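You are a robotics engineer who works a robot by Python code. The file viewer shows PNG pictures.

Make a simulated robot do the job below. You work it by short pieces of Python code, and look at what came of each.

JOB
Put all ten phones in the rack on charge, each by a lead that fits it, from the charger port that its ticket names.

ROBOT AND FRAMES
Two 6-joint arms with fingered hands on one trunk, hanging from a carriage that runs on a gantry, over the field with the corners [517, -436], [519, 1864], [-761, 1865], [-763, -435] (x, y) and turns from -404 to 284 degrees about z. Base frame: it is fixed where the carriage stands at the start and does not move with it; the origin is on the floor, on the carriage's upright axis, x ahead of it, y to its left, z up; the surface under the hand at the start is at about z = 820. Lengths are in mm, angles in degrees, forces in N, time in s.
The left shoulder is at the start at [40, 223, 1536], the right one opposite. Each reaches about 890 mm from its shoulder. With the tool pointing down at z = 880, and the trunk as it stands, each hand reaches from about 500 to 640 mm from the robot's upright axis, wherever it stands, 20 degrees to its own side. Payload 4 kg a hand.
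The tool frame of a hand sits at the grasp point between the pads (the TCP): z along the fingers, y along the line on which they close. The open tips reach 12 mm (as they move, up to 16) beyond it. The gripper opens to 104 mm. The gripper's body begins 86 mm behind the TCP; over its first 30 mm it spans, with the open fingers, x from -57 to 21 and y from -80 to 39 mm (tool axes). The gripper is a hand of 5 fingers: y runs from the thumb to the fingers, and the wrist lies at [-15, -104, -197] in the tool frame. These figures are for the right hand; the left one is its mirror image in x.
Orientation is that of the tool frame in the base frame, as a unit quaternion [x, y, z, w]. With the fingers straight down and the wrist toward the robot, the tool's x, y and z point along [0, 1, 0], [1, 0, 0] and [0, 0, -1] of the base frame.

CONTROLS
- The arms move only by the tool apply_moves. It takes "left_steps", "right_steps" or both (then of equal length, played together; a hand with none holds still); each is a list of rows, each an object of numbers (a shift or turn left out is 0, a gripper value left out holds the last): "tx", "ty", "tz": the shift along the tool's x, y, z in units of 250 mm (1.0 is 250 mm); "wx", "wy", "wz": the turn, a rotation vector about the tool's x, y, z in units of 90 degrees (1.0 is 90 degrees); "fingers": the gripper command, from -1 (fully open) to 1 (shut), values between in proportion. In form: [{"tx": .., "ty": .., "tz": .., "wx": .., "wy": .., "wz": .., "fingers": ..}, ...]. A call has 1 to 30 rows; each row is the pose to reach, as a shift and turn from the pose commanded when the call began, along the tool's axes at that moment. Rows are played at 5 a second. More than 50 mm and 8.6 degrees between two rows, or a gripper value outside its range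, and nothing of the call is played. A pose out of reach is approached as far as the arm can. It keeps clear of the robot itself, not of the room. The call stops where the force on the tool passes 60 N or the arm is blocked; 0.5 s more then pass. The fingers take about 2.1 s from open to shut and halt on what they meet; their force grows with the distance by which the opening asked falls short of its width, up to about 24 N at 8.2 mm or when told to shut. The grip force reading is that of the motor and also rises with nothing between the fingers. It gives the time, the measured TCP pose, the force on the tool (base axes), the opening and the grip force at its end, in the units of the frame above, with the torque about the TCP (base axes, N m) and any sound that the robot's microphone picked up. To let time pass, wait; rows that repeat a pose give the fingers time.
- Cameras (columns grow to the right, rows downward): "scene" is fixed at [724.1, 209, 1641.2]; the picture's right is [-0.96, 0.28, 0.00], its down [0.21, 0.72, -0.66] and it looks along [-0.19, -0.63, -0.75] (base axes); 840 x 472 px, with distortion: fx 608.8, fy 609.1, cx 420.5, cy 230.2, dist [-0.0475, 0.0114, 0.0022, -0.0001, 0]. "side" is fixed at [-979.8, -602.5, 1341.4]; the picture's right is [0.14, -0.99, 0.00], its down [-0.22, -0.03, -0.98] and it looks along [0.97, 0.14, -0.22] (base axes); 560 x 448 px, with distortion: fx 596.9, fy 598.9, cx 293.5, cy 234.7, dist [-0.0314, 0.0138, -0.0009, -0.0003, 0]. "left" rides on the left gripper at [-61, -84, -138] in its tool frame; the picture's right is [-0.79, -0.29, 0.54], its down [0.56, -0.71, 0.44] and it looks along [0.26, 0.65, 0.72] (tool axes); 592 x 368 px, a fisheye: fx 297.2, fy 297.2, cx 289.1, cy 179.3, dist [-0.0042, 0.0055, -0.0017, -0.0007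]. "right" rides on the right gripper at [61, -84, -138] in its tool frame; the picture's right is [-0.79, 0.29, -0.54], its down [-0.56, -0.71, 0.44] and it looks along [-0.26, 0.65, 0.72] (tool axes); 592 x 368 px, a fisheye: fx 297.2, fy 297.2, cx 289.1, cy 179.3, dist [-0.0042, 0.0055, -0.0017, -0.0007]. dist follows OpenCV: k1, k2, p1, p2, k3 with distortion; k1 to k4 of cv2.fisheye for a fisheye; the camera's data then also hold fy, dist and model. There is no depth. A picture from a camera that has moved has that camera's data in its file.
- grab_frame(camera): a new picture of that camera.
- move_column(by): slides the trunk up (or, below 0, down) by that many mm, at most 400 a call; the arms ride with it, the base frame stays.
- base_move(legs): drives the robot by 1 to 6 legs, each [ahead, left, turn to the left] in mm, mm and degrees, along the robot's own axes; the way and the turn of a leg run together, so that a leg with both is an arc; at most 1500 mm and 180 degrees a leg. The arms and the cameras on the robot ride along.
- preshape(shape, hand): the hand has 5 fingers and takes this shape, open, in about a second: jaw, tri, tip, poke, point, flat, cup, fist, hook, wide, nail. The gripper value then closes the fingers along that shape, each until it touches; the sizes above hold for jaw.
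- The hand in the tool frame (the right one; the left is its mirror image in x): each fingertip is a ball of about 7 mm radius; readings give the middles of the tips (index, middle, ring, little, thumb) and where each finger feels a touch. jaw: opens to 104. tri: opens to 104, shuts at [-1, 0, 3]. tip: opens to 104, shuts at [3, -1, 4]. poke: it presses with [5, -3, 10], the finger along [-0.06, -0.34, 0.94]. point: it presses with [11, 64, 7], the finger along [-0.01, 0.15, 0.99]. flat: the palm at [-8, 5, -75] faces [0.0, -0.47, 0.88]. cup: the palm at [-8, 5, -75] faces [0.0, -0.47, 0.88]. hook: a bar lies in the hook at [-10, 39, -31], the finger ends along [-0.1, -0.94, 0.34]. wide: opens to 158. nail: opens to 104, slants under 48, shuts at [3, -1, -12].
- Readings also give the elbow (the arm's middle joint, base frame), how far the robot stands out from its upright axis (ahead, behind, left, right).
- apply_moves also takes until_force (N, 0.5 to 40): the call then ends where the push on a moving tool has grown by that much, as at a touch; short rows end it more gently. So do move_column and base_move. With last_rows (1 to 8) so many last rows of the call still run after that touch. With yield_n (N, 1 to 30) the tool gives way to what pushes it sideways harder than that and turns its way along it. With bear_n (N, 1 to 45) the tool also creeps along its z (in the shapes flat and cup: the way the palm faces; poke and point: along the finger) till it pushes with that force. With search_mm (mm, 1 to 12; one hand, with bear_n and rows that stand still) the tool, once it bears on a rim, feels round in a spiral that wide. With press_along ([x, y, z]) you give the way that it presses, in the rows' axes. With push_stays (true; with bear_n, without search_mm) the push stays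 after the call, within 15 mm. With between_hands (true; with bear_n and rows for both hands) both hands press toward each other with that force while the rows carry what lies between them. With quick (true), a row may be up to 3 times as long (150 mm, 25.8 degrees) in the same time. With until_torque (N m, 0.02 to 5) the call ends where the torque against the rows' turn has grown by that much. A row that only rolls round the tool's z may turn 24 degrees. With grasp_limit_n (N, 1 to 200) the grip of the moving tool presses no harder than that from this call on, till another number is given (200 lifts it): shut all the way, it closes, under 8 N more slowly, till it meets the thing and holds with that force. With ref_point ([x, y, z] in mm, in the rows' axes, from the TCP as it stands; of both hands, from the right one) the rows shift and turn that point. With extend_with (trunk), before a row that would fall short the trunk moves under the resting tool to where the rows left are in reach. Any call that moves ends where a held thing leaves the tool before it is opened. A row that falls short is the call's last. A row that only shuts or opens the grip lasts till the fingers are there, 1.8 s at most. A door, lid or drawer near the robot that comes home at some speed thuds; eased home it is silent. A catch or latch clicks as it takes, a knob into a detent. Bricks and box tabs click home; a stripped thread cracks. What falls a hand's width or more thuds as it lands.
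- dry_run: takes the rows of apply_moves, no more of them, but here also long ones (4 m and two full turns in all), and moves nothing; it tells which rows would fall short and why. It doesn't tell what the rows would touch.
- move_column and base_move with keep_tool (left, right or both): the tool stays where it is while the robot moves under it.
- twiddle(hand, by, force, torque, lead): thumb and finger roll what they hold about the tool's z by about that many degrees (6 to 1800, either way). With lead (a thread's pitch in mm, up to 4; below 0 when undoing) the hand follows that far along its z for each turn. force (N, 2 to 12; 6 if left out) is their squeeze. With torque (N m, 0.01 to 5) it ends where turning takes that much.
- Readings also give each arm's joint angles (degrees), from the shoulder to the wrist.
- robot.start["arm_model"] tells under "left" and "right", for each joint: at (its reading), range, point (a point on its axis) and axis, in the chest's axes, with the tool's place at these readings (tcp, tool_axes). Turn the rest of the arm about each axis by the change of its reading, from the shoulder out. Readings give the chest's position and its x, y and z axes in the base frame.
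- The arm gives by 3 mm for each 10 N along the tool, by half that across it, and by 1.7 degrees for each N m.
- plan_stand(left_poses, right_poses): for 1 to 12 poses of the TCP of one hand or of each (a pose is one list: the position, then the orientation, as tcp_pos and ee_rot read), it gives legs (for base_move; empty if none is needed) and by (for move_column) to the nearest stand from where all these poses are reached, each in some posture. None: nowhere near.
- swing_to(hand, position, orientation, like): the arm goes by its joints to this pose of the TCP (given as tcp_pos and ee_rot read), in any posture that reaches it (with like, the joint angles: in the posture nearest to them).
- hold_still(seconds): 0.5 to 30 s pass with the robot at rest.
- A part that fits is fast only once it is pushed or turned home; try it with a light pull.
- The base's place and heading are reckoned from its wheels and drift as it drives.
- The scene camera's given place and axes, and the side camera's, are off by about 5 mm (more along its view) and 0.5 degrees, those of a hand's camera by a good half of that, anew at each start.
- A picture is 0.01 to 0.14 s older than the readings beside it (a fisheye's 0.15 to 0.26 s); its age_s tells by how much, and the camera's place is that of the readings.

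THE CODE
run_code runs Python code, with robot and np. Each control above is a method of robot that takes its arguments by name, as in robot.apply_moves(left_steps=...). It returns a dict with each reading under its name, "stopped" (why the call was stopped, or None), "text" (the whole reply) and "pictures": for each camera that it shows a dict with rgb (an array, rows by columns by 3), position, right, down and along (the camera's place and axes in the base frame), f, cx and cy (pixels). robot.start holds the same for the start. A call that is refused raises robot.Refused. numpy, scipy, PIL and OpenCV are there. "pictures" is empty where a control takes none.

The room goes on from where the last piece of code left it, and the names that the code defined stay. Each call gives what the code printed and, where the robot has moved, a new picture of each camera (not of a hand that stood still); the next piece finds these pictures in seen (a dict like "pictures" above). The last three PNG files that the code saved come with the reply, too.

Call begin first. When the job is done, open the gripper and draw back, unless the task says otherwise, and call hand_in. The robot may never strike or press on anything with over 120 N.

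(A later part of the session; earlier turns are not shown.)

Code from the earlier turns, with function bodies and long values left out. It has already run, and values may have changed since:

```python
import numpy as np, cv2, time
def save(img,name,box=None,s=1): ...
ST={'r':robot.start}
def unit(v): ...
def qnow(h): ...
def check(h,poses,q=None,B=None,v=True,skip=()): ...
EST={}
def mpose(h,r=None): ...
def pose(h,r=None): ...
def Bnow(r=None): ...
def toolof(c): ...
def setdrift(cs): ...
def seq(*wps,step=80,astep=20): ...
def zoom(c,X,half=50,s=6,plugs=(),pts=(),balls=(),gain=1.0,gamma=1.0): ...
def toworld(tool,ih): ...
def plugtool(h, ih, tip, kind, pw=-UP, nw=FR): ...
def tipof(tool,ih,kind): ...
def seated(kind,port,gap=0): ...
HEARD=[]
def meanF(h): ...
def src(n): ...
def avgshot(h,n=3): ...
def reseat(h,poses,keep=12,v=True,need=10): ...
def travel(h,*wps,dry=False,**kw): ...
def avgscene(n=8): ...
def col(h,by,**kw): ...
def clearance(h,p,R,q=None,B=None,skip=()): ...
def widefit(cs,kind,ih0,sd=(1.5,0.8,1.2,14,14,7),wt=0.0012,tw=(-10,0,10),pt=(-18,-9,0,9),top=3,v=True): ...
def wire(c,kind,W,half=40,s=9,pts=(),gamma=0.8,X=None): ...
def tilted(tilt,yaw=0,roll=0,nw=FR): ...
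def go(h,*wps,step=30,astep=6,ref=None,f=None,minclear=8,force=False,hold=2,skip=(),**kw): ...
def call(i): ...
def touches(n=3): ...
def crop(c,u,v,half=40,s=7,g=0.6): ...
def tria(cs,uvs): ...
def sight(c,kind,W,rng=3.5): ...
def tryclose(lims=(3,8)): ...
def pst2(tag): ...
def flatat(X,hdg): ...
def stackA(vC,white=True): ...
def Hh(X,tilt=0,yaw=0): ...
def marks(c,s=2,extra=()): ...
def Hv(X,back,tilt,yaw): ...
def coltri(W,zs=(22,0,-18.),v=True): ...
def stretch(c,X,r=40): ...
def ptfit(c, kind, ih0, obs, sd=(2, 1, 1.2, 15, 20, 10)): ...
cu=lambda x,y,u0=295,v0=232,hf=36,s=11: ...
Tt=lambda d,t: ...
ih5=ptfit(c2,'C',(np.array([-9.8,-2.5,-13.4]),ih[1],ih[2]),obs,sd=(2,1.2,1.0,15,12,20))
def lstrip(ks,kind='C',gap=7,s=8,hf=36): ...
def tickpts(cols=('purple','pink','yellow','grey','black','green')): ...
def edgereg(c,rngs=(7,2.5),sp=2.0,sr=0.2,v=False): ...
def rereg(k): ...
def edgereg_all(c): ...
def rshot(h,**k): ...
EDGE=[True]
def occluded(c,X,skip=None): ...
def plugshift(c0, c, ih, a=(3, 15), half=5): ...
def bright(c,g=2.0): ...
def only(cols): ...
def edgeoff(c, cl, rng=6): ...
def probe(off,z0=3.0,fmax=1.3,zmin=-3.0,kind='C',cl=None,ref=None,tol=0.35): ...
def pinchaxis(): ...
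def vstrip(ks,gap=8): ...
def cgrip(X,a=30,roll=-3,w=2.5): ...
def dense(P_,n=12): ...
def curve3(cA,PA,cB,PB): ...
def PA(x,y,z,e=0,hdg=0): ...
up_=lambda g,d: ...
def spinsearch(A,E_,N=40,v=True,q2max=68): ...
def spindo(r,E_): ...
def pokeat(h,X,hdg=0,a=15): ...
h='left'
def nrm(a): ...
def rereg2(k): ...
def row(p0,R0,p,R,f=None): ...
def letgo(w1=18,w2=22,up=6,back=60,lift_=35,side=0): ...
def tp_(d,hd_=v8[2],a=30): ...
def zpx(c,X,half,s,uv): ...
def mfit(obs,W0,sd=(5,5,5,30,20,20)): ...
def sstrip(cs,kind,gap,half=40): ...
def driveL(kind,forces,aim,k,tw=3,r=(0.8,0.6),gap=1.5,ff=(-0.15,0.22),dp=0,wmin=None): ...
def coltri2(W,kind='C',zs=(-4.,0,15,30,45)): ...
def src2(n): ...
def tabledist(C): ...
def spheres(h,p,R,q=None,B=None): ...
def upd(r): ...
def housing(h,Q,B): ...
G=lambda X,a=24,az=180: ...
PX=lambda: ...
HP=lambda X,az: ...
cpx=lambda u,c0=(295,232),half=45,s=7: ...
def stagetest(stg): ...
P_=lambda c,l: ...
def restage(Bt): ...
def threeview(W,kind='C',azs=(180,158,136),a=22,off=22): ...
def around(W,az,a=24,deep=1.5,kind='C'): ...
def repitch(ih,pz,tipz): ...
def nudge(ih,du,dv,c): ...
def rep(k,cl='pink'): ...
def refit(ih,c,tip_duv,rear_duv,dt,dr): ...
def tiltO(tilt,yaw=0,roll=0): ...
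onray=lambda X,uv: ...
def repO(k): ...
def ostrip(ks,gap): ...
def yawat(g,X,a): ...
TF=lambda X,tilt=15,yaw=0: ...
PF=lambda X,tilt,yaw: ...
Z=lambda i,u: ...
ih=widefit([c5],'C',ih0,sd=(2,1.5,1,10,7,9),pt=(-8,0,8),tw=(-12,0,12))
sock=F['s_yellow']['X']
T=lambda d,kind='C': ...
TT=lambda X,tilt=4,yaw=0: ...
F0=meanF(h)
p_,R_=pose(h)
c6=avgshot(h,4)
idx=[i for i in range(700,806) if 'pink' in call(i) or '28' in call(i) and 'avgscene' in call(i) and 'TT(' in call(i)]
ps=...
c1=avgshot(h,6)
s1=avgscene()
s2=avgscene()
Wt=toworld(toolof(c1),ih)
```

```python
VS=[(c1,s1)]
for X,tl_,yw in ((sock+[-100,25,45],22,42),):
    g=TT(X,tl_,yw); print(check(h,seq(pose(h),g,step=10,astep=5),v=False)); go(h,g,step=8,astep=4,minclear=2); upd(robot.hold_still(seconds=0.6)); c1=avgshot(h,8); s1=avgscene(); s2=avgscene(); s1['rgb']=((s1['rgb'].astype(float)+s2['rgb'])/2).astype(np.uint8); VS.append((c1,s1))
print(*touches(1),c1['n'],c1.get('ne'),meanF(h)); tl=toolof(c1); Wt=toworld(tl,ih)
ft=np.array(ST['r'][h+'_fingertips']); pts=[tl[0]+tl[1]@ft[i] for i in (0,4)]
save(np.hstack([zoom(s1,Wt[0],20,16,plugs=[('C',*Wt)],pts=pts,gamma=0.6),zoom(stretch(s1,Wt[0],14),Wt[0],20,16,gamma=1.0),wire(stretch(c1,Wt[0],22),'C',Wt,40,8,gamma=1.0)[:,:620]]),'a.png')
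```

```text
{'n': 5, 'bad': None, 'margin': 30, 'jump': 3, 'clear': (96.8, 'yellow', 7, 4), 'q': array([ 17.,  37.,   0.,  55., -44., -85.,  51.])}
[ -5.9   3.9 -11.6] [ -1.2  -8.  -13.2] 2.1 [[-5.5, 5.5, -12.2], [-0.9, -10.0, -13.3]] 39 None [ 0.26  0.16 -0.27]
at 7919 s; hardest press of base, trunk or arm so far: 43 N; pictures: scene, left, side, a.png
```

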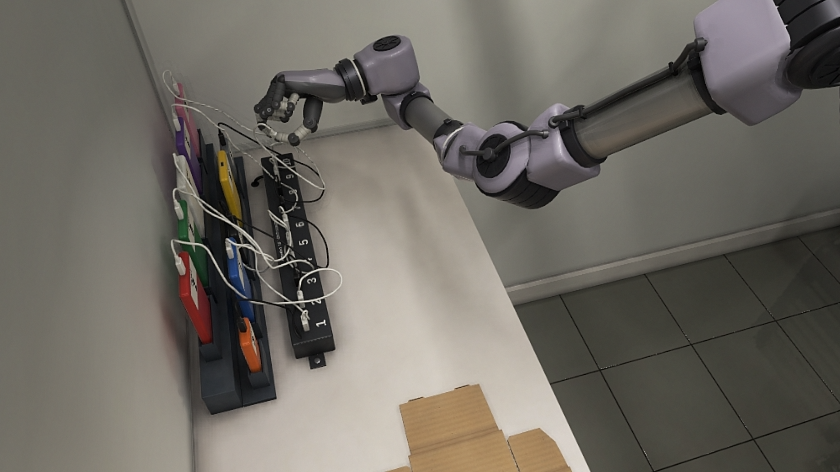

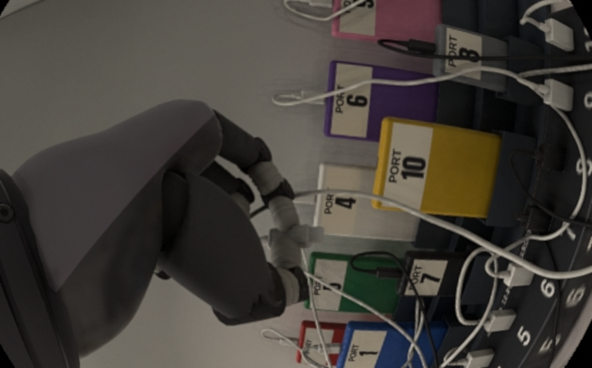

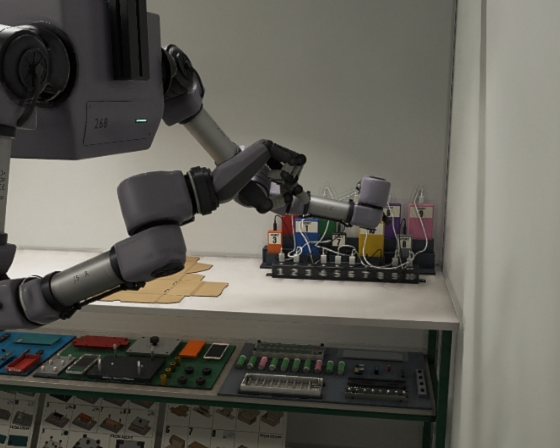

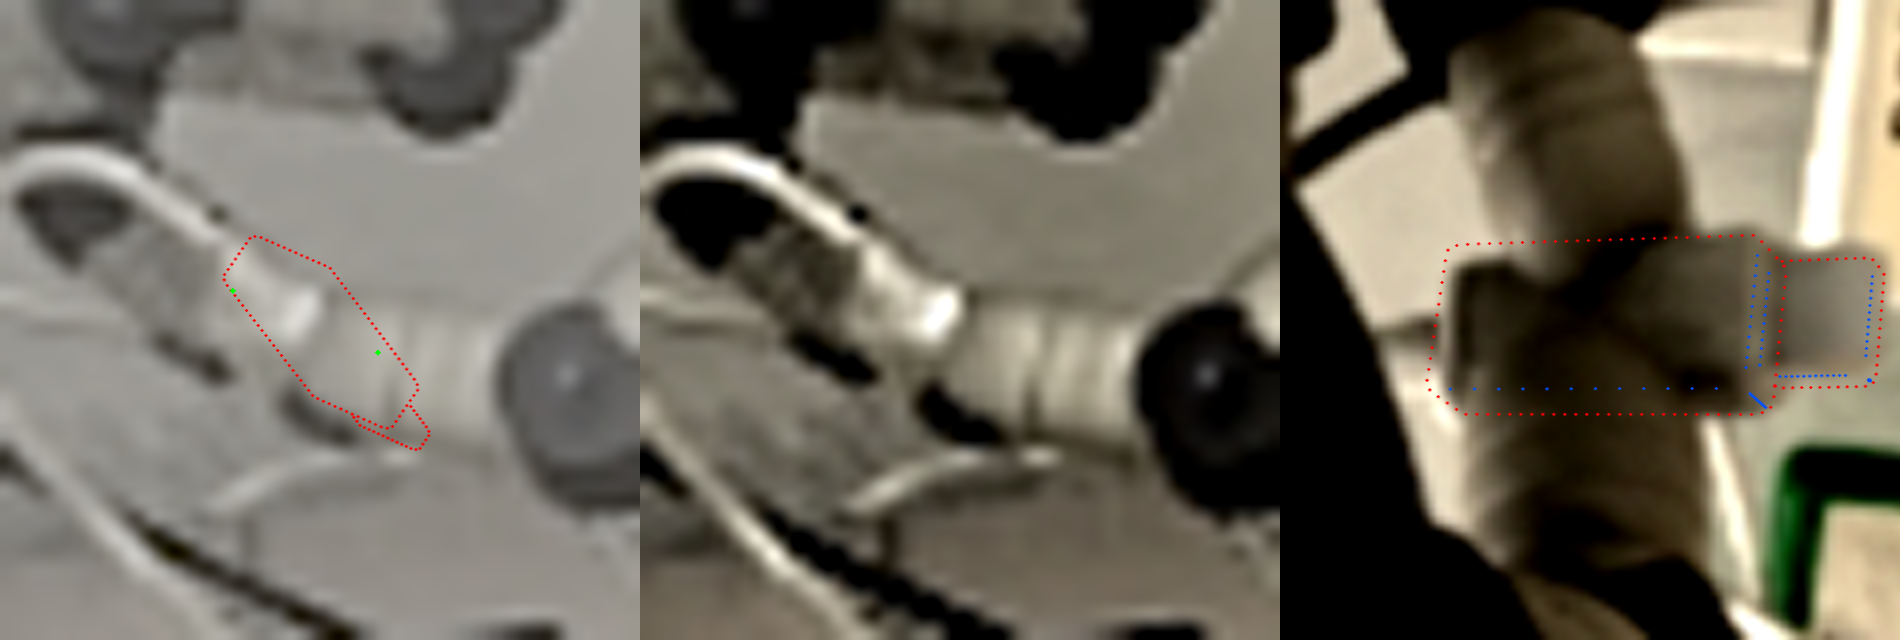

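```python
pw,nw=tilted(5,0,10); print([clearance(h,*T([0,0,z]))[:3] for z in (12,6,0,-3,-7)])
r=go(h,TT(sock+[-100,15,55],10,15),T([-60,5,50]),T([-10,0,30]),T([0,0,12]),step=7,astep=4,minclear=-3,until_force=3); upd(robot.hold_still(seconds=0.6)); c3=avgshot(h,8); s1=avgscene(); print(r['stopped'],c3['n'],c3.get('ne'),*touches(1),meanF(h),edgeoff(c3,'yellow'))
ih1=ih; ih2=widefit([c3,c1],'C',ih,sd=(1.5,1.2,0.8,8,4,6),pt=(-5,0,5),tw=(-10,0,10)); print(ih2)
Wt=toworld(toolof(c3),ih2); print(tipof(toolof(c3),ih2,'C')-sock)
save(np.hstack([wire(stretch(c3,Wt[0],22),'C',Wt,40,7,[sock],gamma=1.0),zoom(c3,sock+[0,0,10],70,4,pts=[sock],gamma=0.7),zoom(s1,sock+[-3,0,18],28,10,plugs=[('C',*Wt)],pts=[sock],gamma=0.7)]),'a.png')
```

```text
[(20.5, 'yellow', 10), (14.5, 'yellow', 10), (8.6, 'yellow', 10), (5.6, 'yellow', 10), (1.6, 'yellow', 10)]
None 21 172 [ -4.6   3.4 -12. ] [ -1.2  -8.6 -12.3] 2.3 [[-5.5, 5.5, -12.2], [-0.5, -10.0, -13.2]] [ 0.32 -0.11 -0.64] [0.04, -0.03, 0.05]
 wide [(0.141, [0.8, -0.0, -0.1, 2.5, -1.3, 1.9]), (0.14, [0.8, 0.1, 0.1, 2.4, -0.9, 0.7]), (0.14, [0.6, -0.4, -0.3, 0.3, 0.7, 3.9])]
(array([ -6.44,  -4.01, -12.62]), array([-0.89, -0.42,  0.15]), array([-0.13, -0.08, -0.99]))
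[ 1.78 -0.29 10.34]
at 7928 s; hardest press of base, trunk or arm so far: 43 N; pictures: scene, left, side, a.png
```

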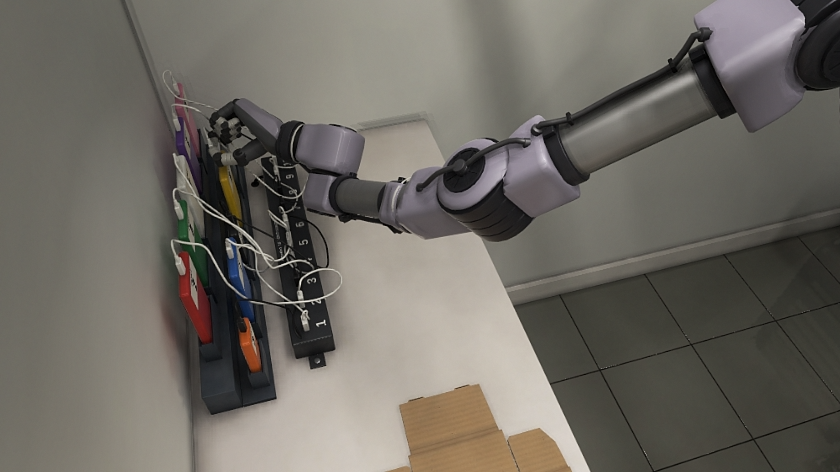

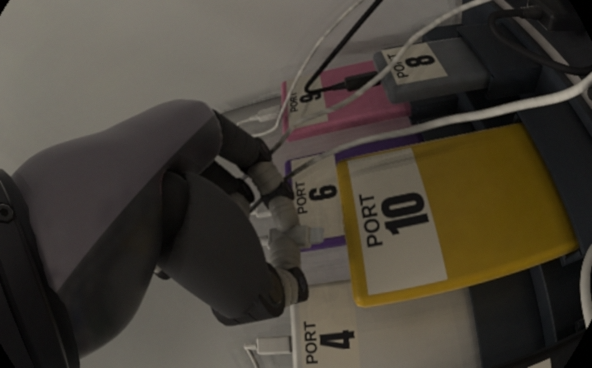

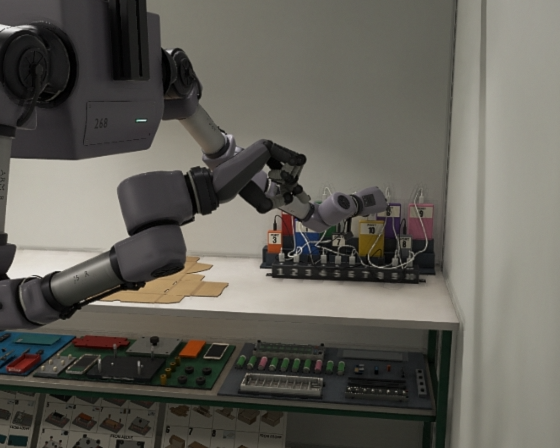

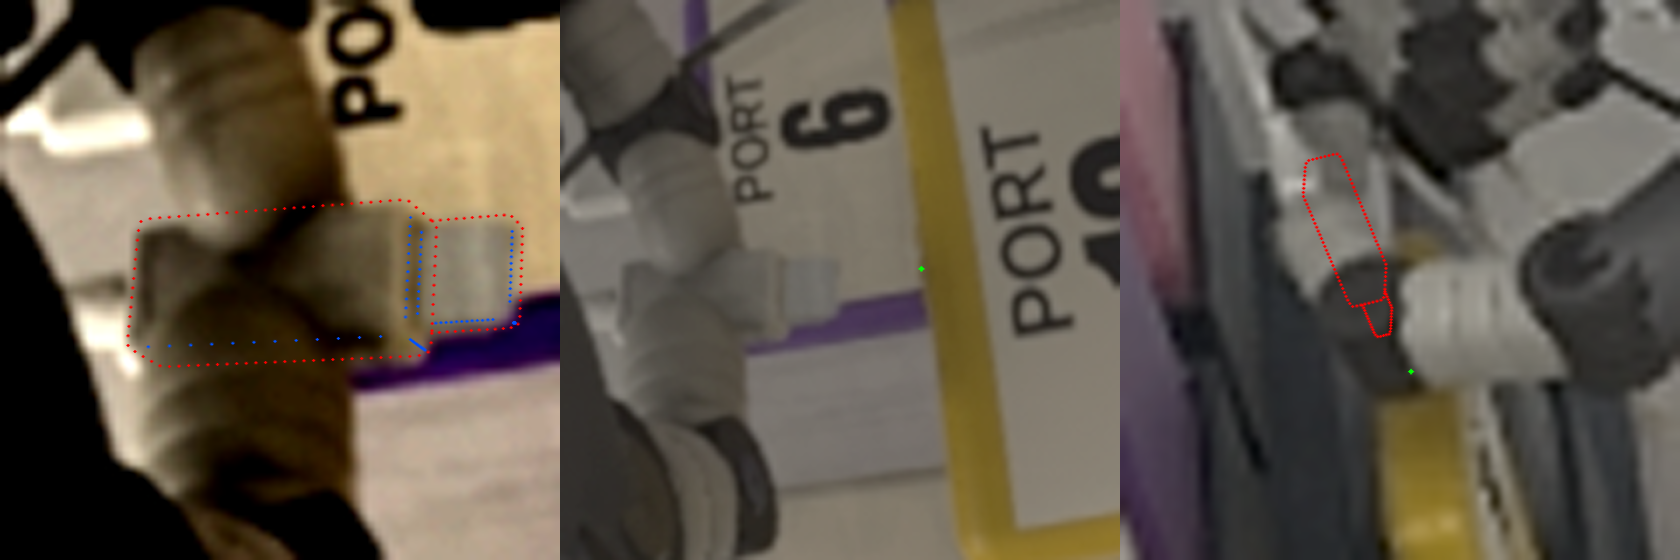

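```python
ih=nudge(ih2,-0.7,-0.2,c3); pw,nw=tilted(4,-2,12); print([clearance(h,*T([0,0,z]))[:3] for z in (4,-3,-7)]); n0=len(HEARD)
r_=unit(tipof(toolof(c3),ih,'C')-c3['position']); rayv=unit([r_[0],r_[1],0]); print(r_,rayv)
go(h,T([-1,1,6]),step=3,astep=2,minclear=-10); ks=[]
for x_ in (-0.8,-2.9,1.2):
    c,d,tot=probe(np.array([x_,1.3-0.3*x_,0]),z0=3.0,cl='yellow',tol=0.3,zmin=-3.0); ks.append(c)
    if d<-0.7: break
    col(h,-tot+0.3)
save(np.hstack([wire(stretch(k,sock+[0,0,14],30),'C',seated('C',sock,8)[1:],40,7,[sock],gamma=0.9) for k in ks])[:,-1700:],'a.png'); print(Bnow(),np.round(qnow(h)))
```

```text
[(14.5, 'yellow', 10), (7.5, 'yellow', 10), (3.5, 'yellow', 10)]
[ 0.92 -0.37  0.16] [ 0.93 -0.37  0.  ]
probe [-0.8  1.5] at [-1.3  1.2 -1.2] [(0.7, -0.2), (0.7, -0.2), (-0.3, -0.2), (-0.8, 1.0), (-1.2, 1.8)] d 0.03 F [-0.1 -0.1] plug [-1.67  1.77] phone [-0.06, 0.09, 0.03]
probe [-2.9  2.2] at [-2.3  1.7 -2.5] [(2.2, -0.3), (1.1, -0.3), (0.1, -0.3), (0.1, -0.1), (-1.0, -0.1), (-2.0, 0.0), (-2.0, -0.3), (-2.5, 1.8)] d -1.25 F [-0.6 -0.1] plug [-1.8   1.73] phone [-0.01, 0.06, 0.02]
[  50.11  -71.11 1386.2  -100.14] [  3.  48.   0.  39. -78. -35.  70.]
at 7978 s; hardest press of base, trunk or arm so far: 43 N; pictures: scene, right, left, side, a.png
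```

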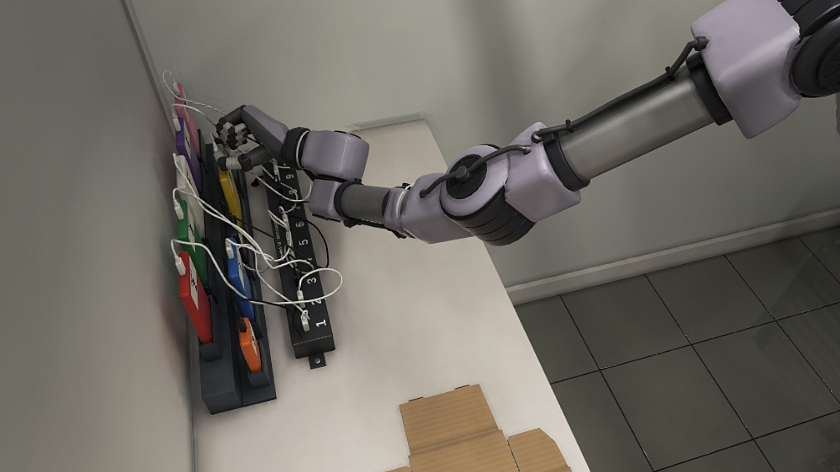

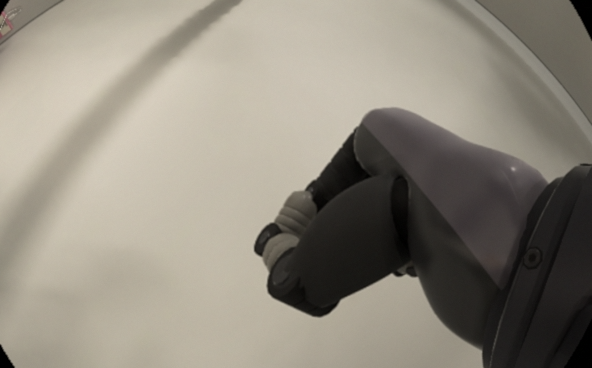

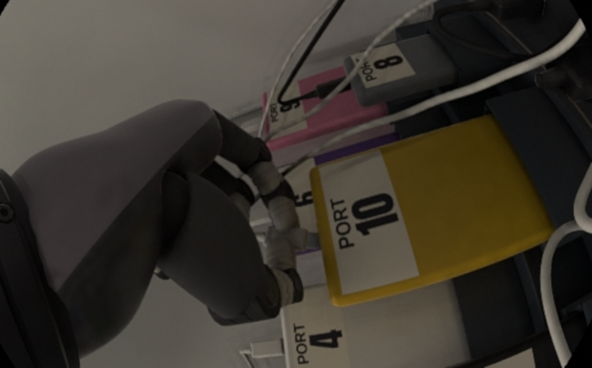

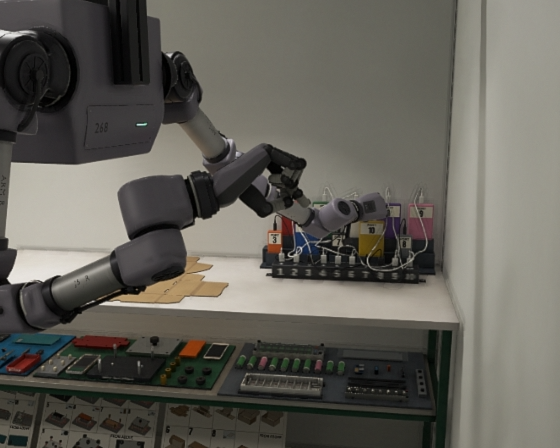

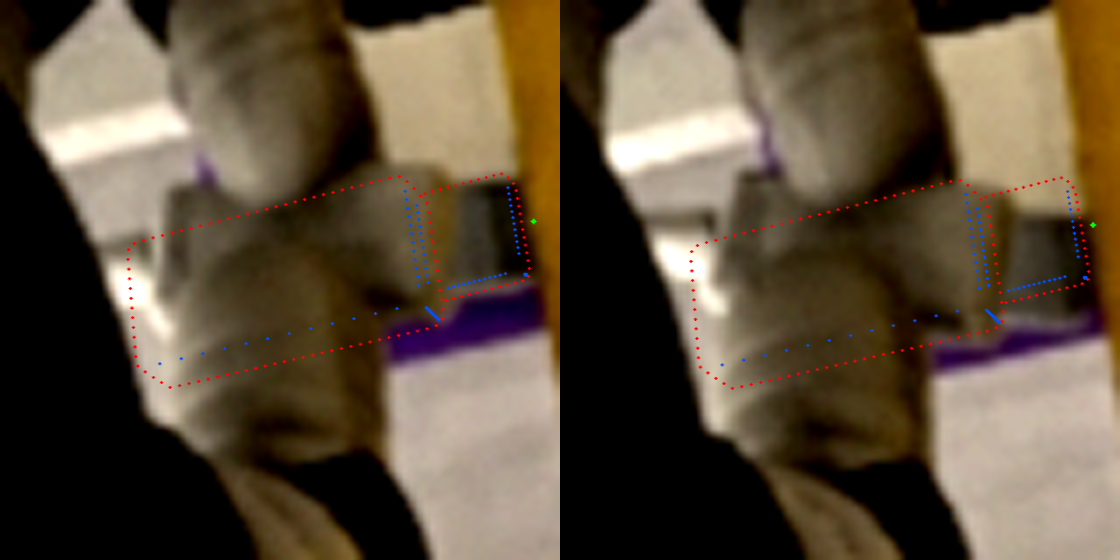

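```python
print(src('plugshift')); print(src('pst')); print(src('squeeze'))
ca=avgshot(h,10); print(*touches(1),meanF(h),ST['r'].get(h+'_touch')); sa=avgscene()
col(h,7); upd(robot.hold_still(seconds=1.0)); cb=avgshot(h,10); print(*touches(1),meanF(h)); sb=avgscene()
Wt=toworld(toolof(cb),ih)
save(np.hstack([wire(stretch(k,toworld(toolof(k),ih)[0],24),'C',toworld(toolof(k),ih),36,8,[sock],gamma=0.9) for k in (c3,ca,cb)]),'a.png')
save(np.hstack([zoom(k,sock+[-3,0,18],26,14,pts=[sock],gamma=0.7) for k in (sa,sb)]),'b.png')
```

```text
#551 def plugshift(c0,c,ih,a=(3,15),half=5):
    # image shift of the plug's front part, by its face only
    ct=toolcam(c0); C,p,n=ih; s_=np.cross(n,p); poly=np.array([proj(ct,C+u*p+v*s_+2.9*n) for u,v in ((a[0],-5.8),(a[0],4.5),(a[1],3.5),(a[1],-5.8))]); m=np.zeros(c0['rgb'].shape[:2],np.uint8); cv2.fillPoly(m,[np.round(poly).astype(np.int32)],1); ys,xs=np.nonzero(m)
    g=lambda k:cv2.GaussianBlur(k['rgb'].astype(np.float32).mean(2),(0,0),0.6); A=g(c0); B=g(c); hp=lambda im:im-cv2.GaussianBlur(im,(0,0),2.0); A=hp(A); B=hp(B); t=A[ys,xs]; t=(t-t.mean())/t.std()
    def f(d): b=map_coordinates(B,[ys+d[1],xs+d[0]],order=1); return -np.mean(t*(b-b.mean())/b.std())
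    d=min([np.array([u,v],float) for u in np.arange(-half,half+.1,0.5) for v in np.arange(-half,half+.1,0.5)],key=f); s=minimize(f,d,method='Nelder-Mead',options=dict(initial_simplex=np.vstack([d,d+0.3*np.eye(2)]),xatol=0.02)); return np.round(s.x,2),round(-s.fun,2)

#340 def pst(tag=''):
    upd(robot.hold_still(seconds=0.7)); Fm=meanF(h); c=rshot(h,wait=0); t=np.array(c['tips'])-sock; m=t.mean(0); d=(t[0]-t[1])*(1 if h=='right' else -1)
    yw,rl=np.degrees(np.arctan2(d[0],d[1])),np.degrees(np.arctan2(d[2],d[1])); pit=np.degrees(np.arcsin(-pose(h)[1][2,2]))
    print(tag,'pinch',np.round(m,1),'F',np.round(Fm,1),'yaw %.1f roll %.1f pitch %.0f'%(yw,rl,pit),'w',ST['r'][h+'_grip_width'],'n',c['n']); c.update(m=m,Fm=Fm,yw=yw,rl=rl,pit=pit); return c

#309 def squeeze(h,lims,f=3):
    for lim in lims:
        upd(robot.apply_moves(**{h+'_steps':[{'fingers':1.0}]*6},grasp_limit_n=lim,bear_n=f,press_along=dn(h))); EST[h]=None

[ -4.5   3.2 -12.2] [  1.1  -7.5 -13.7] 2.1 [[-5.5, 5.5, -12.2], [2.3, -9.0, -13.7]] [-0.16  0.2   2.1 ] [[-4.5, 3.2, -12.2], None, None, None, [1.1, -7.5, -13.7]]
[ -5.5   3.5 -12. ] [  1.4  -7.5 -13.5] 1.9 [[-5.5, 5.5, -12.2], [2.3, -9.0, -13.7]] [ 0.07  0.05 -0.2 ]
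at 7983 s; hardest press of base, trunk or arm so far: 43 N; pictures: scene, right, left, side, a.png, b.png
```

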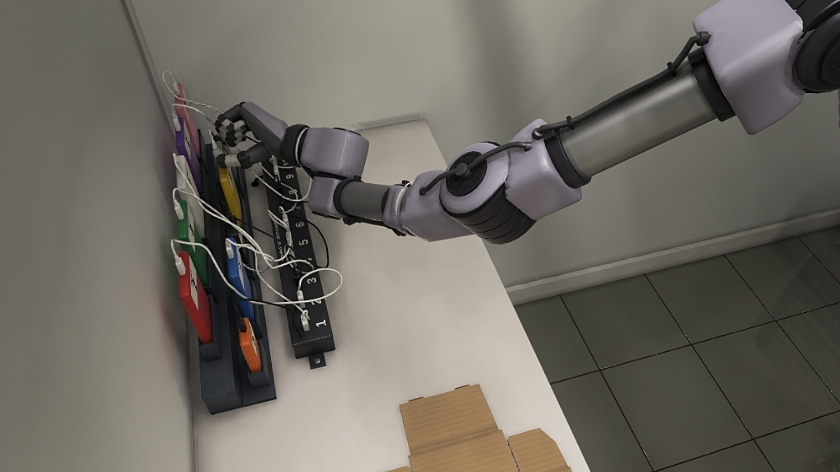

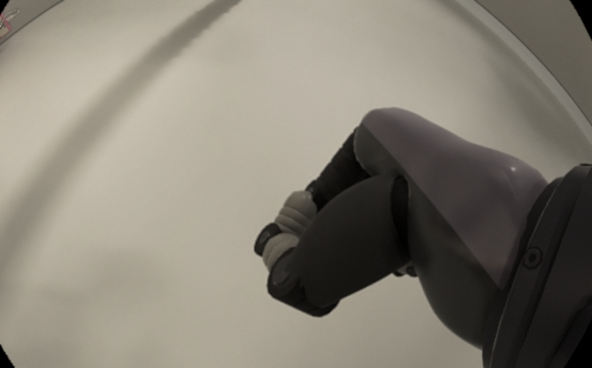

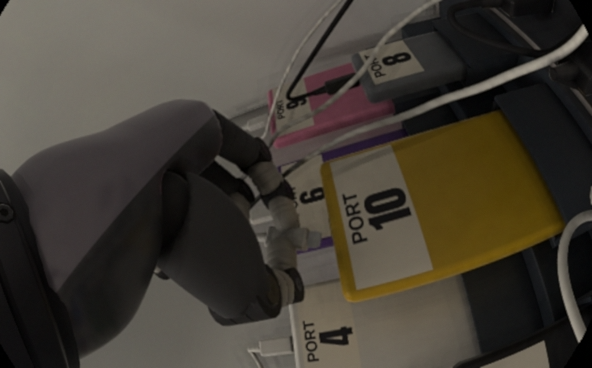

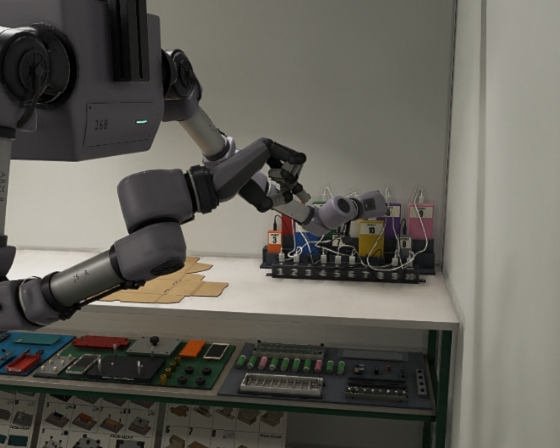

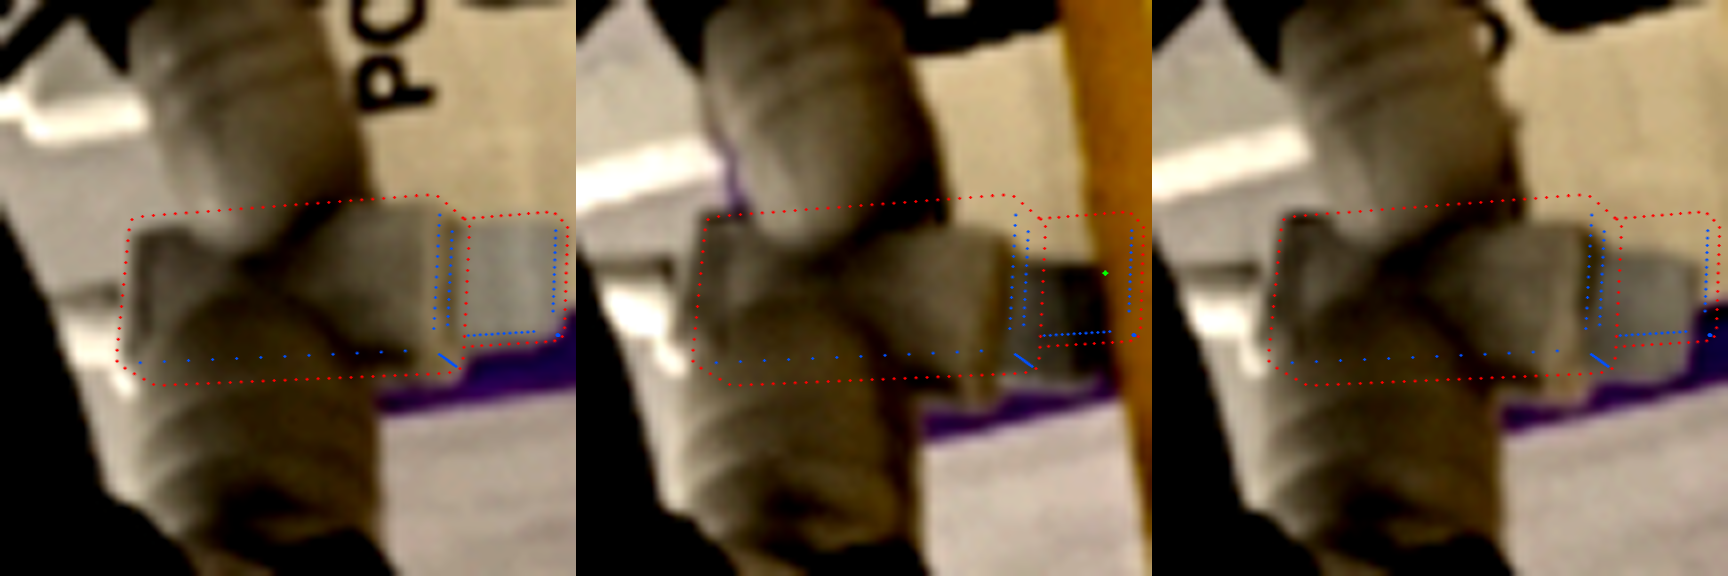

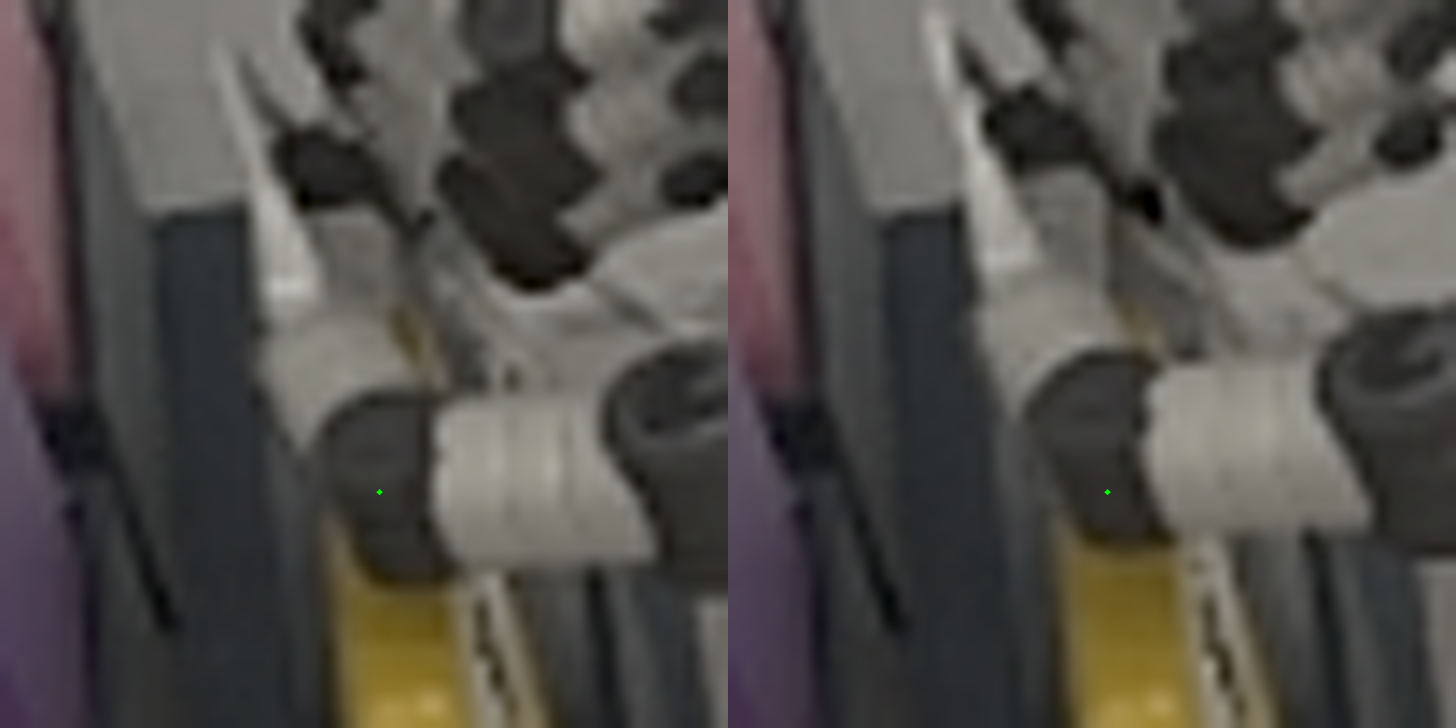

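```python
ih3=refit(ih,cb,(-2.6,5.4),(0.3,-2.0),0,0); ih4=widefit([cb],'C',ih3,sd=(1.2,1.0,0.6,8,4,4),pt=(-5,0,5),tw=(-10,0,10)); print(ih3,ih4); ih=ih4
im0=wire(stretch(cb,toworld(toolof(cb),ih)[0],24),'C',toworld(toolof(cb),ih),36,8,[sock],gamma=0.9)
g=plugtool(h,ih,sock+[-2,0,16],'C',*tilted(0,30,8)); print(check(h,seq(pose(h),g,step=10,astep=5),v=False))
p_,R_=pose(h); r=go(h,(p_+[-2,0,10],R_),g,step=4,astep=3,minclear=-3,until_force=2.5); upd(robot.hold_still(seconds=0.6)); c1=avgshot(h,8); s1=avgscene(); s2=avgscene(); s1['rgb']=((s1['rgb'].astype(float)+s2['rgb'])/2).astype(np.uint8); print(r['stopped'],*touches(1),c1['n'],c1.get('ne'),meanF(h)); Wt=toworld(toolof(c1),ih); print(tipof(toolof(c1),ih,'C')-sock)
save(np.hstack([im0,wire(stretch(c1,Wt[0],24),'C',Wt,36,8,[sock],gamma=0.9)]),'a.png')
save(np.hstack([zoom(s1,sock+[0,0,22],22,20,plugs=[('C',*Wt)],pts=[sock],gamma=0.6),zoom(stretch(s1,sock+[0,0,22],16),sock+[0,0,22],22,20,gamma=1.0)]),'b.png')
```

```text
len 28.2
 wide [(0.133, [0.5, -0.1, -0.1, 2.5, -0.3, -1.4]), (0.132, [0.5, 0.2, 0.1, 1.9, -0.3, -1.9]), (0.131, [0.5, 0.4, -0.2, -0.8, -0.8, -2.0])]
(array([ -5.03,  -3.51, -13.01]), array([-0.83, -0.53,  0.17]), array([-0.15, -0.09, -0.98])) (array([ -5.35,  -3.96, -12.86]), array([-0.81, -0.56,  0.17]), array([-0.12, -0.13, -0.98]))
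{'n': 9, 'bad': (6, 82), 'margin': 0, 'jump': 14, 'clear': (14.6, 'yellow', 10, 0), 'q': array([ 44.,  39.,   0.,   2., -91., -66.,  79.])}
Traceback (most recent call last):
  File "code831", line 4, in <module>
    p_,R_=pose(h); r=go(h,(p_+[-2,0,10],R_),g,step=4,astep=3,minclear=-3,until_force=2.5); upd(robot.hold_still(seconds=0.6)); c1=avgshot(h,8); s1=avgscene(); s2=avgscene(); s1['rgb']=((s1['rgb'].astype(float)+s2['rgb'])/2).astype(np.uint8); print(r['stopped'],*touches(1),c1['n'],c1.get('ne'),meanF(h)); Wt=toworld(toolof(c1),ih); print(tipof(toolof(c1),ih,'C')-sock)
                     ~~^^^^^^^^^^^^^^^^^^^^^^^^^^^^^^^^^^^^^^^^^^^^^^^^^^^^^^^^^^^^^^^^^^
  File "code295", line 10, in go
    if not force and (o['bad'] or o['clear'][0]<min(minclear,c0-0.5) or o['jump']>45): raise RuntimeError('path refused %s'%o)
                                                                                       ^^^^^^^^^^^^^^^^^^^^^^^^^^^^^^^^^^^^^^^
RuntimeError: path refused {'n': 16, 'bad': (11, 13), 'margin': 0, 'jump': 15, 'clear': (18.0, 'yellow', 10, 0), 'q': array([  56.,   39.,    0.,    2., -103.,  -63.,   91.])}
at 7983 s; hardest press of base, trunk or arm so far: 43 N; pictures: none, as the robot has not moved
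```

```python
p_,R_=pose(h); go(h,(p_+[-4,0,14],R_),step=4,minclear=-3); pw,nw=tilted(4,-2,12)
ps=seq(pose(h),g,T([0,0,6]),T([0,0,-3]),plugtool(h,ih,sock+[0,0,-3],'C',*tilted(6,0,0)),cgrip(sock+[-1,0.8,21.8],31,-3),cgrip(sock+[-60,8,50],31,-3)); reseat(h,ps,keep=22,need=16); EST[h]=None
c1=rshot(h,wide=True); print(c1['n'],Bnow(),np.round(qnow(h)))
if c1['n']>=5: setdrift([c1])
r=go(h,g,step=4,astep=3,minclear=-3,until_force=2.5); upd(robot.hold_still(seconds=0.6)); c1=avgshot(h,8); s1=avgscene(); s2=avgscene(); s1['rgb']=((s1['rgb'].astype(float)+s2['rgb'])/2).astype(np.uint8); print(r['stopped'],*touches(1),c1['n'],c1.get('ne'),meanF(h)); Wt=toworld(toolof(c1),ih); print(tipof(toolof(c1),ih,'C')-sock)
save(np.hstack([im0,wire(stretch(c1,Wt[0],24),'C',Wt,36,8,[sock],gamma=0.9)]),'a.png')
save(np.hstack([zoom(s1,sock+[0,0,22],22,20,plugs=[('C',*Wt)],pts=[sock],gamma=0.6),zoom(stretch(s1,sock+[0,0,22],16),sock+[0,0,22],22,20,gamma=1.0)]),'b.png')
```

```text
reseat 31 [ 100. -120. 1390. -100.] way 43 [-18  51  68 -56 -51  57] [-32  60  89 -34 -62  68]
22 [ 100.02 -121.   1390.5  -100.14] [-19.  52.   0.  68. -55. -52.  57.]
drift yaw 0.06 at work [-2.42  1.15  0.  ]
None [ -4.7   2.1 -12.5] [  0.8  -8.1 -13.6] 1.0 [[-6.6, 5.1, -12.2], [1.9, -9.8, -13.9]] 11 190 [-0.45 -0.03 -0.28]
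[-3.  -1.1 15.1]
at 7992 s; hardest press of base, trunk or arm so far: 43 N; pictures: scene, right, left, side, a.png, b.png
```

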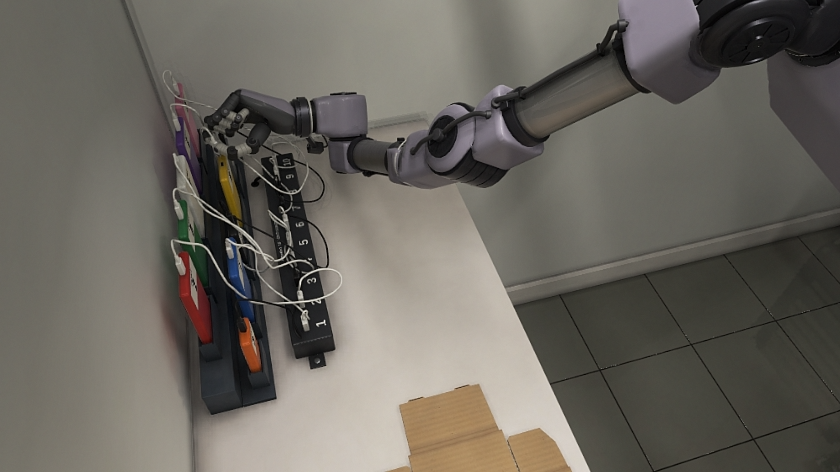

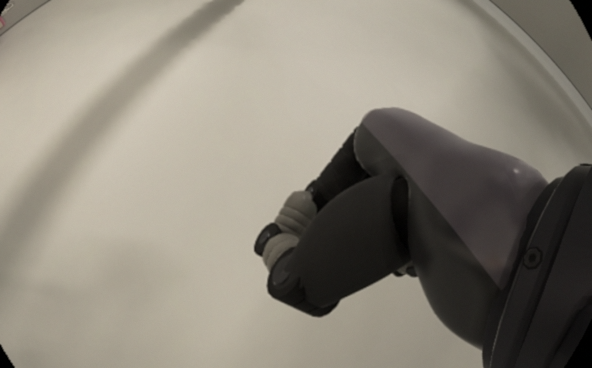

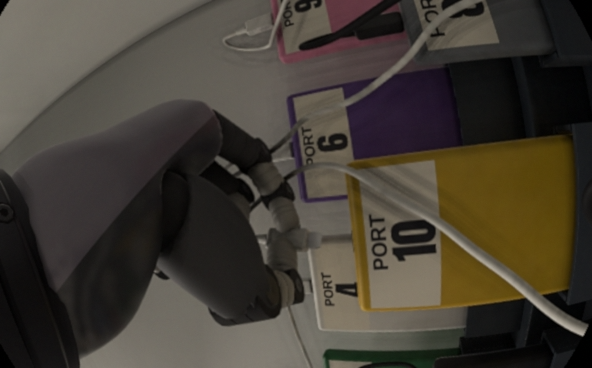

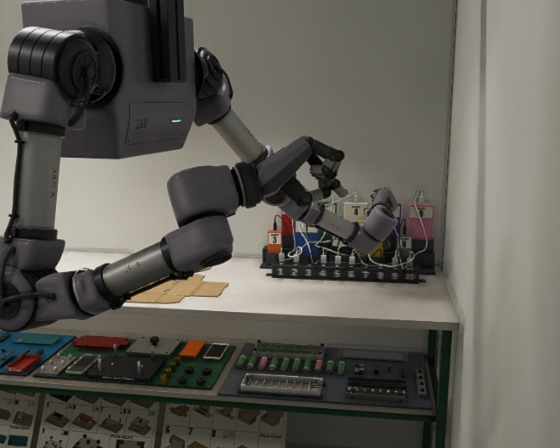

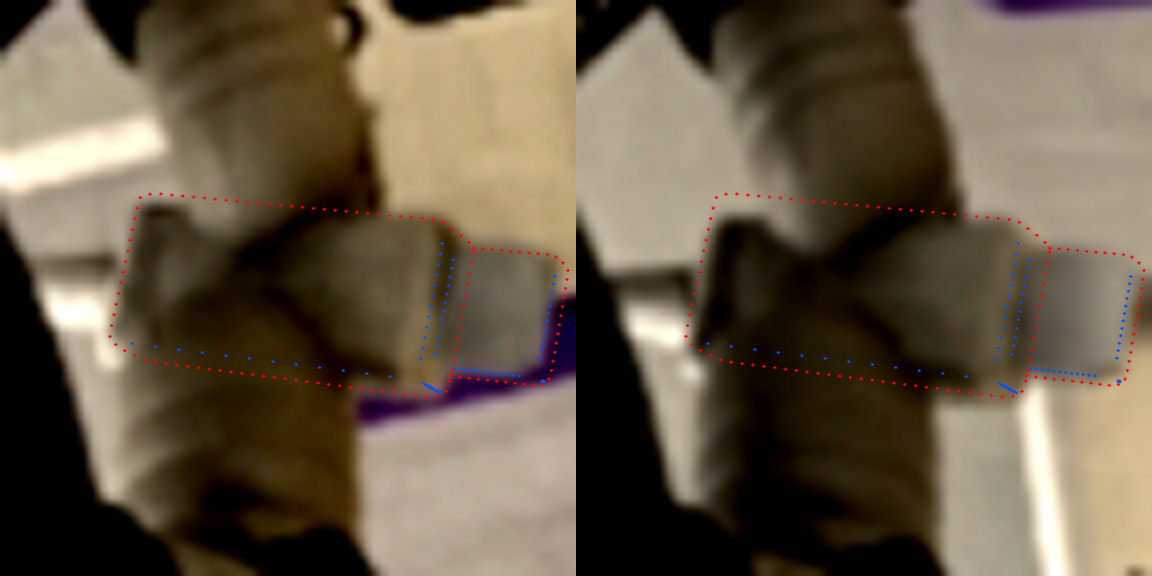

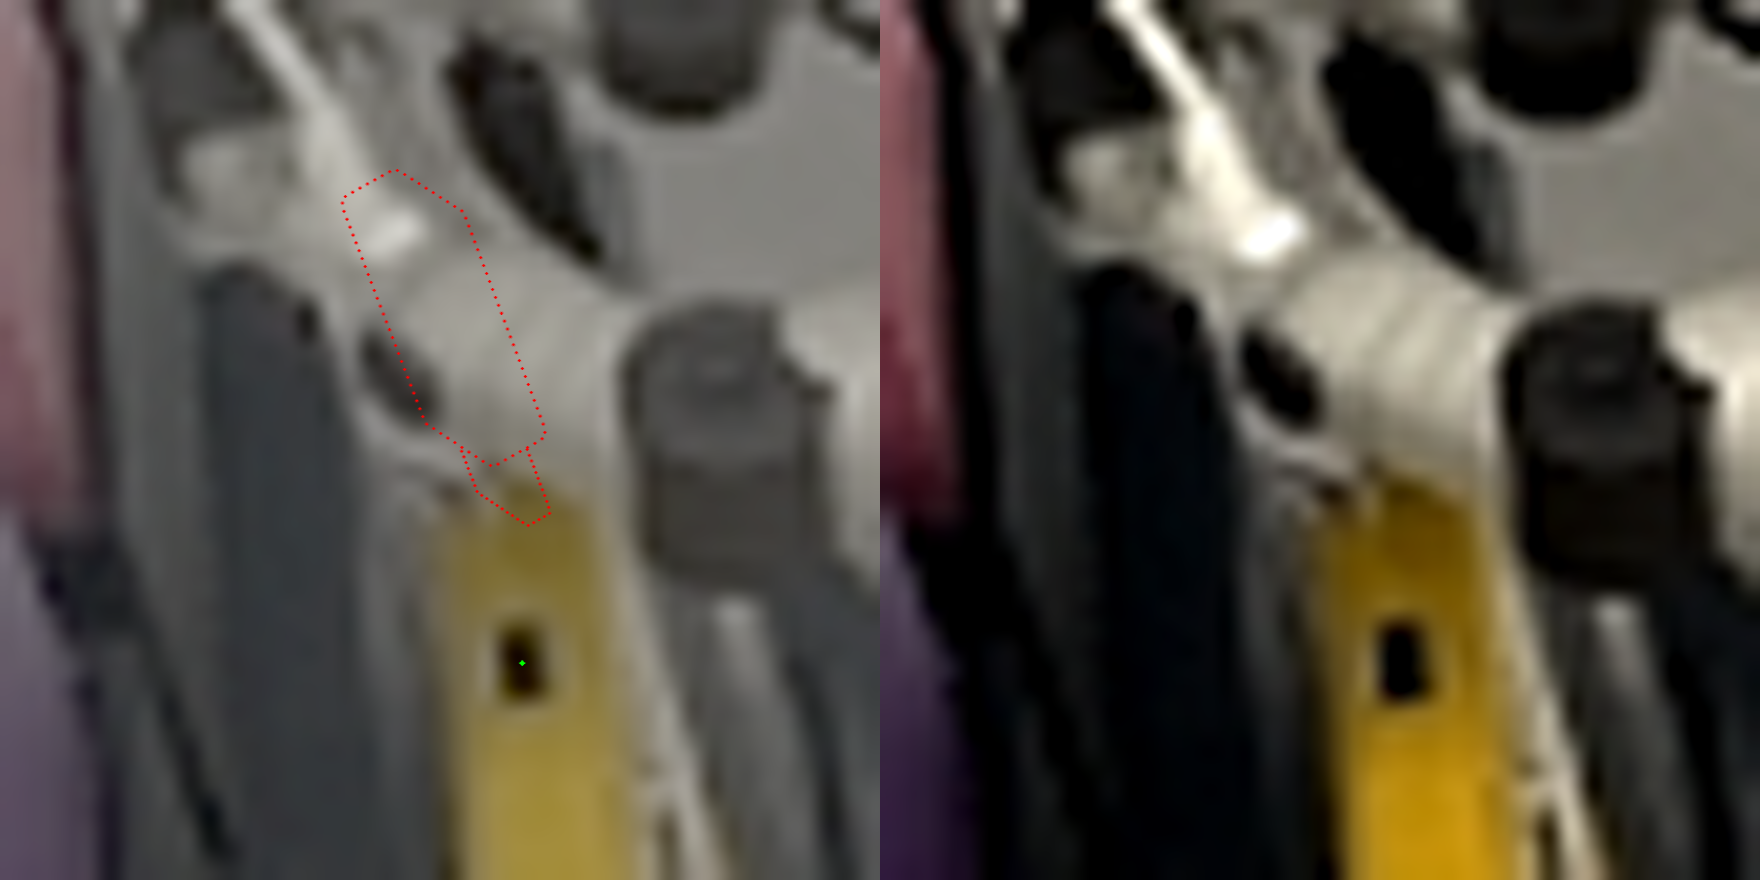

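```python
g=plugtool(h,ih,sock+[-4.5,0,8],'C',*tilted(0,40,12)); print(check(h,seq(pose(h),g,step=10,astep=5),v=False))
VS=[(c1,s1)]
r=go(h,g,step=3,astep=3,minclear=-3,until_force=2.0); upd(robot.hold_still(seconds=0.6)); c1=avgshot(h,8); s1=avgscene(); s2=avgscene(); s1['rgb']=((s1['rgb'].astype(float)+s2['rgb'])/2).astype(np.uint8); print(r['stopped'],*touches(1),c1['n'],c1.get('ne'),meanF(h)); tl=toolof(c1); VS.append((c1,s1))
ih5=refit(ih,c1,(-0.9,-0.2),(0,0.9),3.3,3.3); Wt=toworld(tl,ih5); print(tipof(tl,ih5,'C')-sock, np.round(tl[0]-mpose(h)[0],1))
ft=np.array(ST['r'][h+'_fingertips']); pts=[tl[0]+tl[1]@ft[i] for i in (0,4)]
save(np.hstack([wire(stretch(c1,Wt[0],24),'C',Wt,36,8,[sock],gamma=0.9)]),'a.png')
save(np.hstack([zoom(s1,sock+[0,0,16],20,22,plugs=[('C',*Wt)],pts=[sock]+pts,gamma=0.6),zoom(stretch(s1,sock+[0,0,16],14),sock+[0,0,16],20,22,gamma=1.0)]),'b.png')
```

```text
{'n': 4, 'bad': (3, 34), 'margin': 0, 'jump': 15, 'clear': (21.7, 'yellow', 10, 3), 'q': array([ 41.,  34.,   0.,   2., -79., -73.,  69.])}
Traceback (most recent call last):
  File "code833", line 3, in <module>
    r=go(h,g,step=3,astep=3,minclear=-3,until_force=2.0); upd(robot.hold_still(seconds=0.6)); c1=avgshot(h,8); s1=avgscene(); s2=avgscene(); s1['rgb']=((s1['rgb'].astype(float)+s2['rgb'])/2).astype(np.uint8); print(r['stopped'],*touches(1),c1['n'],c1.get('ne'),meanF(h)); tl=toolof(c1); VS.append((c1,s1))
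  File "code295", line 10, in go
    if not force and (o['bad'] or o['clear'][0]<min(minclear,c0-0.5) or o['jump']>45): raise RuntimeError('path refused %s'%o)
                                                                                       ^^^^^^^^^^^^^^^^^^^^^^^^^^^^^^^^^^^^^^^
RuntimeError: path refused {'n': 4, 'bad': (3, 34), 'margin': 0, 'jump': 12, 'clear': (21.7, 'yellow', 10, 3), 'q': array([ 41.,  34.,   0.,   2., -79., -73.,  69.])}
at 7992 s; hardest press of base, trunk or arm so far: 43 N; pictures: none, as the robot has not moved
```

```python
for yw in (36,34,32,30):
    g=plugtool(h,ih,sock+[-4.5,0,8],'C',*tilted(-3,yw,12)); o=check(h,seq(pose(h),g,step=10,astep=5),v=False); print(yw,o)
    if not o['bad'] and o['q'][3]>14: break
r=go(h,g,step=3,astep=3,minclear=-3,until_force=2.0); upd(robot.hold_still(seconds=0.6)); c1=avgshot(h,8); s1=avgscene(); s2=avgscene(); s1['rgb']=((s1['rgb'].astype(float)+s2['rgb'])/2).astype(np.uint8); print(r['stopped'],*touches(1),c1['n'],c1.get('ne'),meanF(h)); tl=toolof(c1); VS.append((c1,s1))
ih5=refit(ih,c1,(-0.9,-0.2),(0,0.9),3.3,3.3); Wt=toworld(tl,ih5); print(tipof(tl,ih5,'C')-sock, np.round(tl[0]-mpose(h)[0],1))
ft=np.array(ST['r'][h+'_fingertips']); pts=[tl[0]+tl[1]@ft[i] for i in (0,4)]
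save(np.hstack([wire(stretch(c1,Wt[0],24),'C',Wt,36,8,[sock],gamma=0.9)]),'a.png')
save(np.hstack([zoom(s1,sock+[0,0,16],20,22,plugs=[('C',*Wt)],pts=[sock]+pts,gamma=0.6),zoom(stretch(s1,sock+[0,0,16],14),sock+[0,0,16],20,22,gamma=1.0)]),'b.png')
```

```text
36 {'n': 3, 'bad': None, 'margin': 8, 'jump': 14, 'clear': (21.1, 'yellow', 10, 2), 'q': array([ 32.,  34.,   0.,  10., -78., -74.,  64.])}
34 {'n': 3, 'bad': None, 'margin': 16, 'jump': 8, 'clear': (20.8, 'yellow', 10, 2), 'q': array([ 27.,  34.,   0.,  18., -75., -73.,  61.])}
None [ -5.    1.4 -11.9] [  1.1  -8.4 -13.3] 1.0 [[-6.6, 5.1, -12.2], [1.9, -9.8, -13.9]] 12 170 [-0.28 -0.03  0.1 ]
len 29.6
[-0.42  1.45  8.74] [-1.  -1.2 -0.3]
at 7995 s; hardest press of base, trunk or arm so far: 43 N; pictures: scene, left, side, a.png, b.png
```

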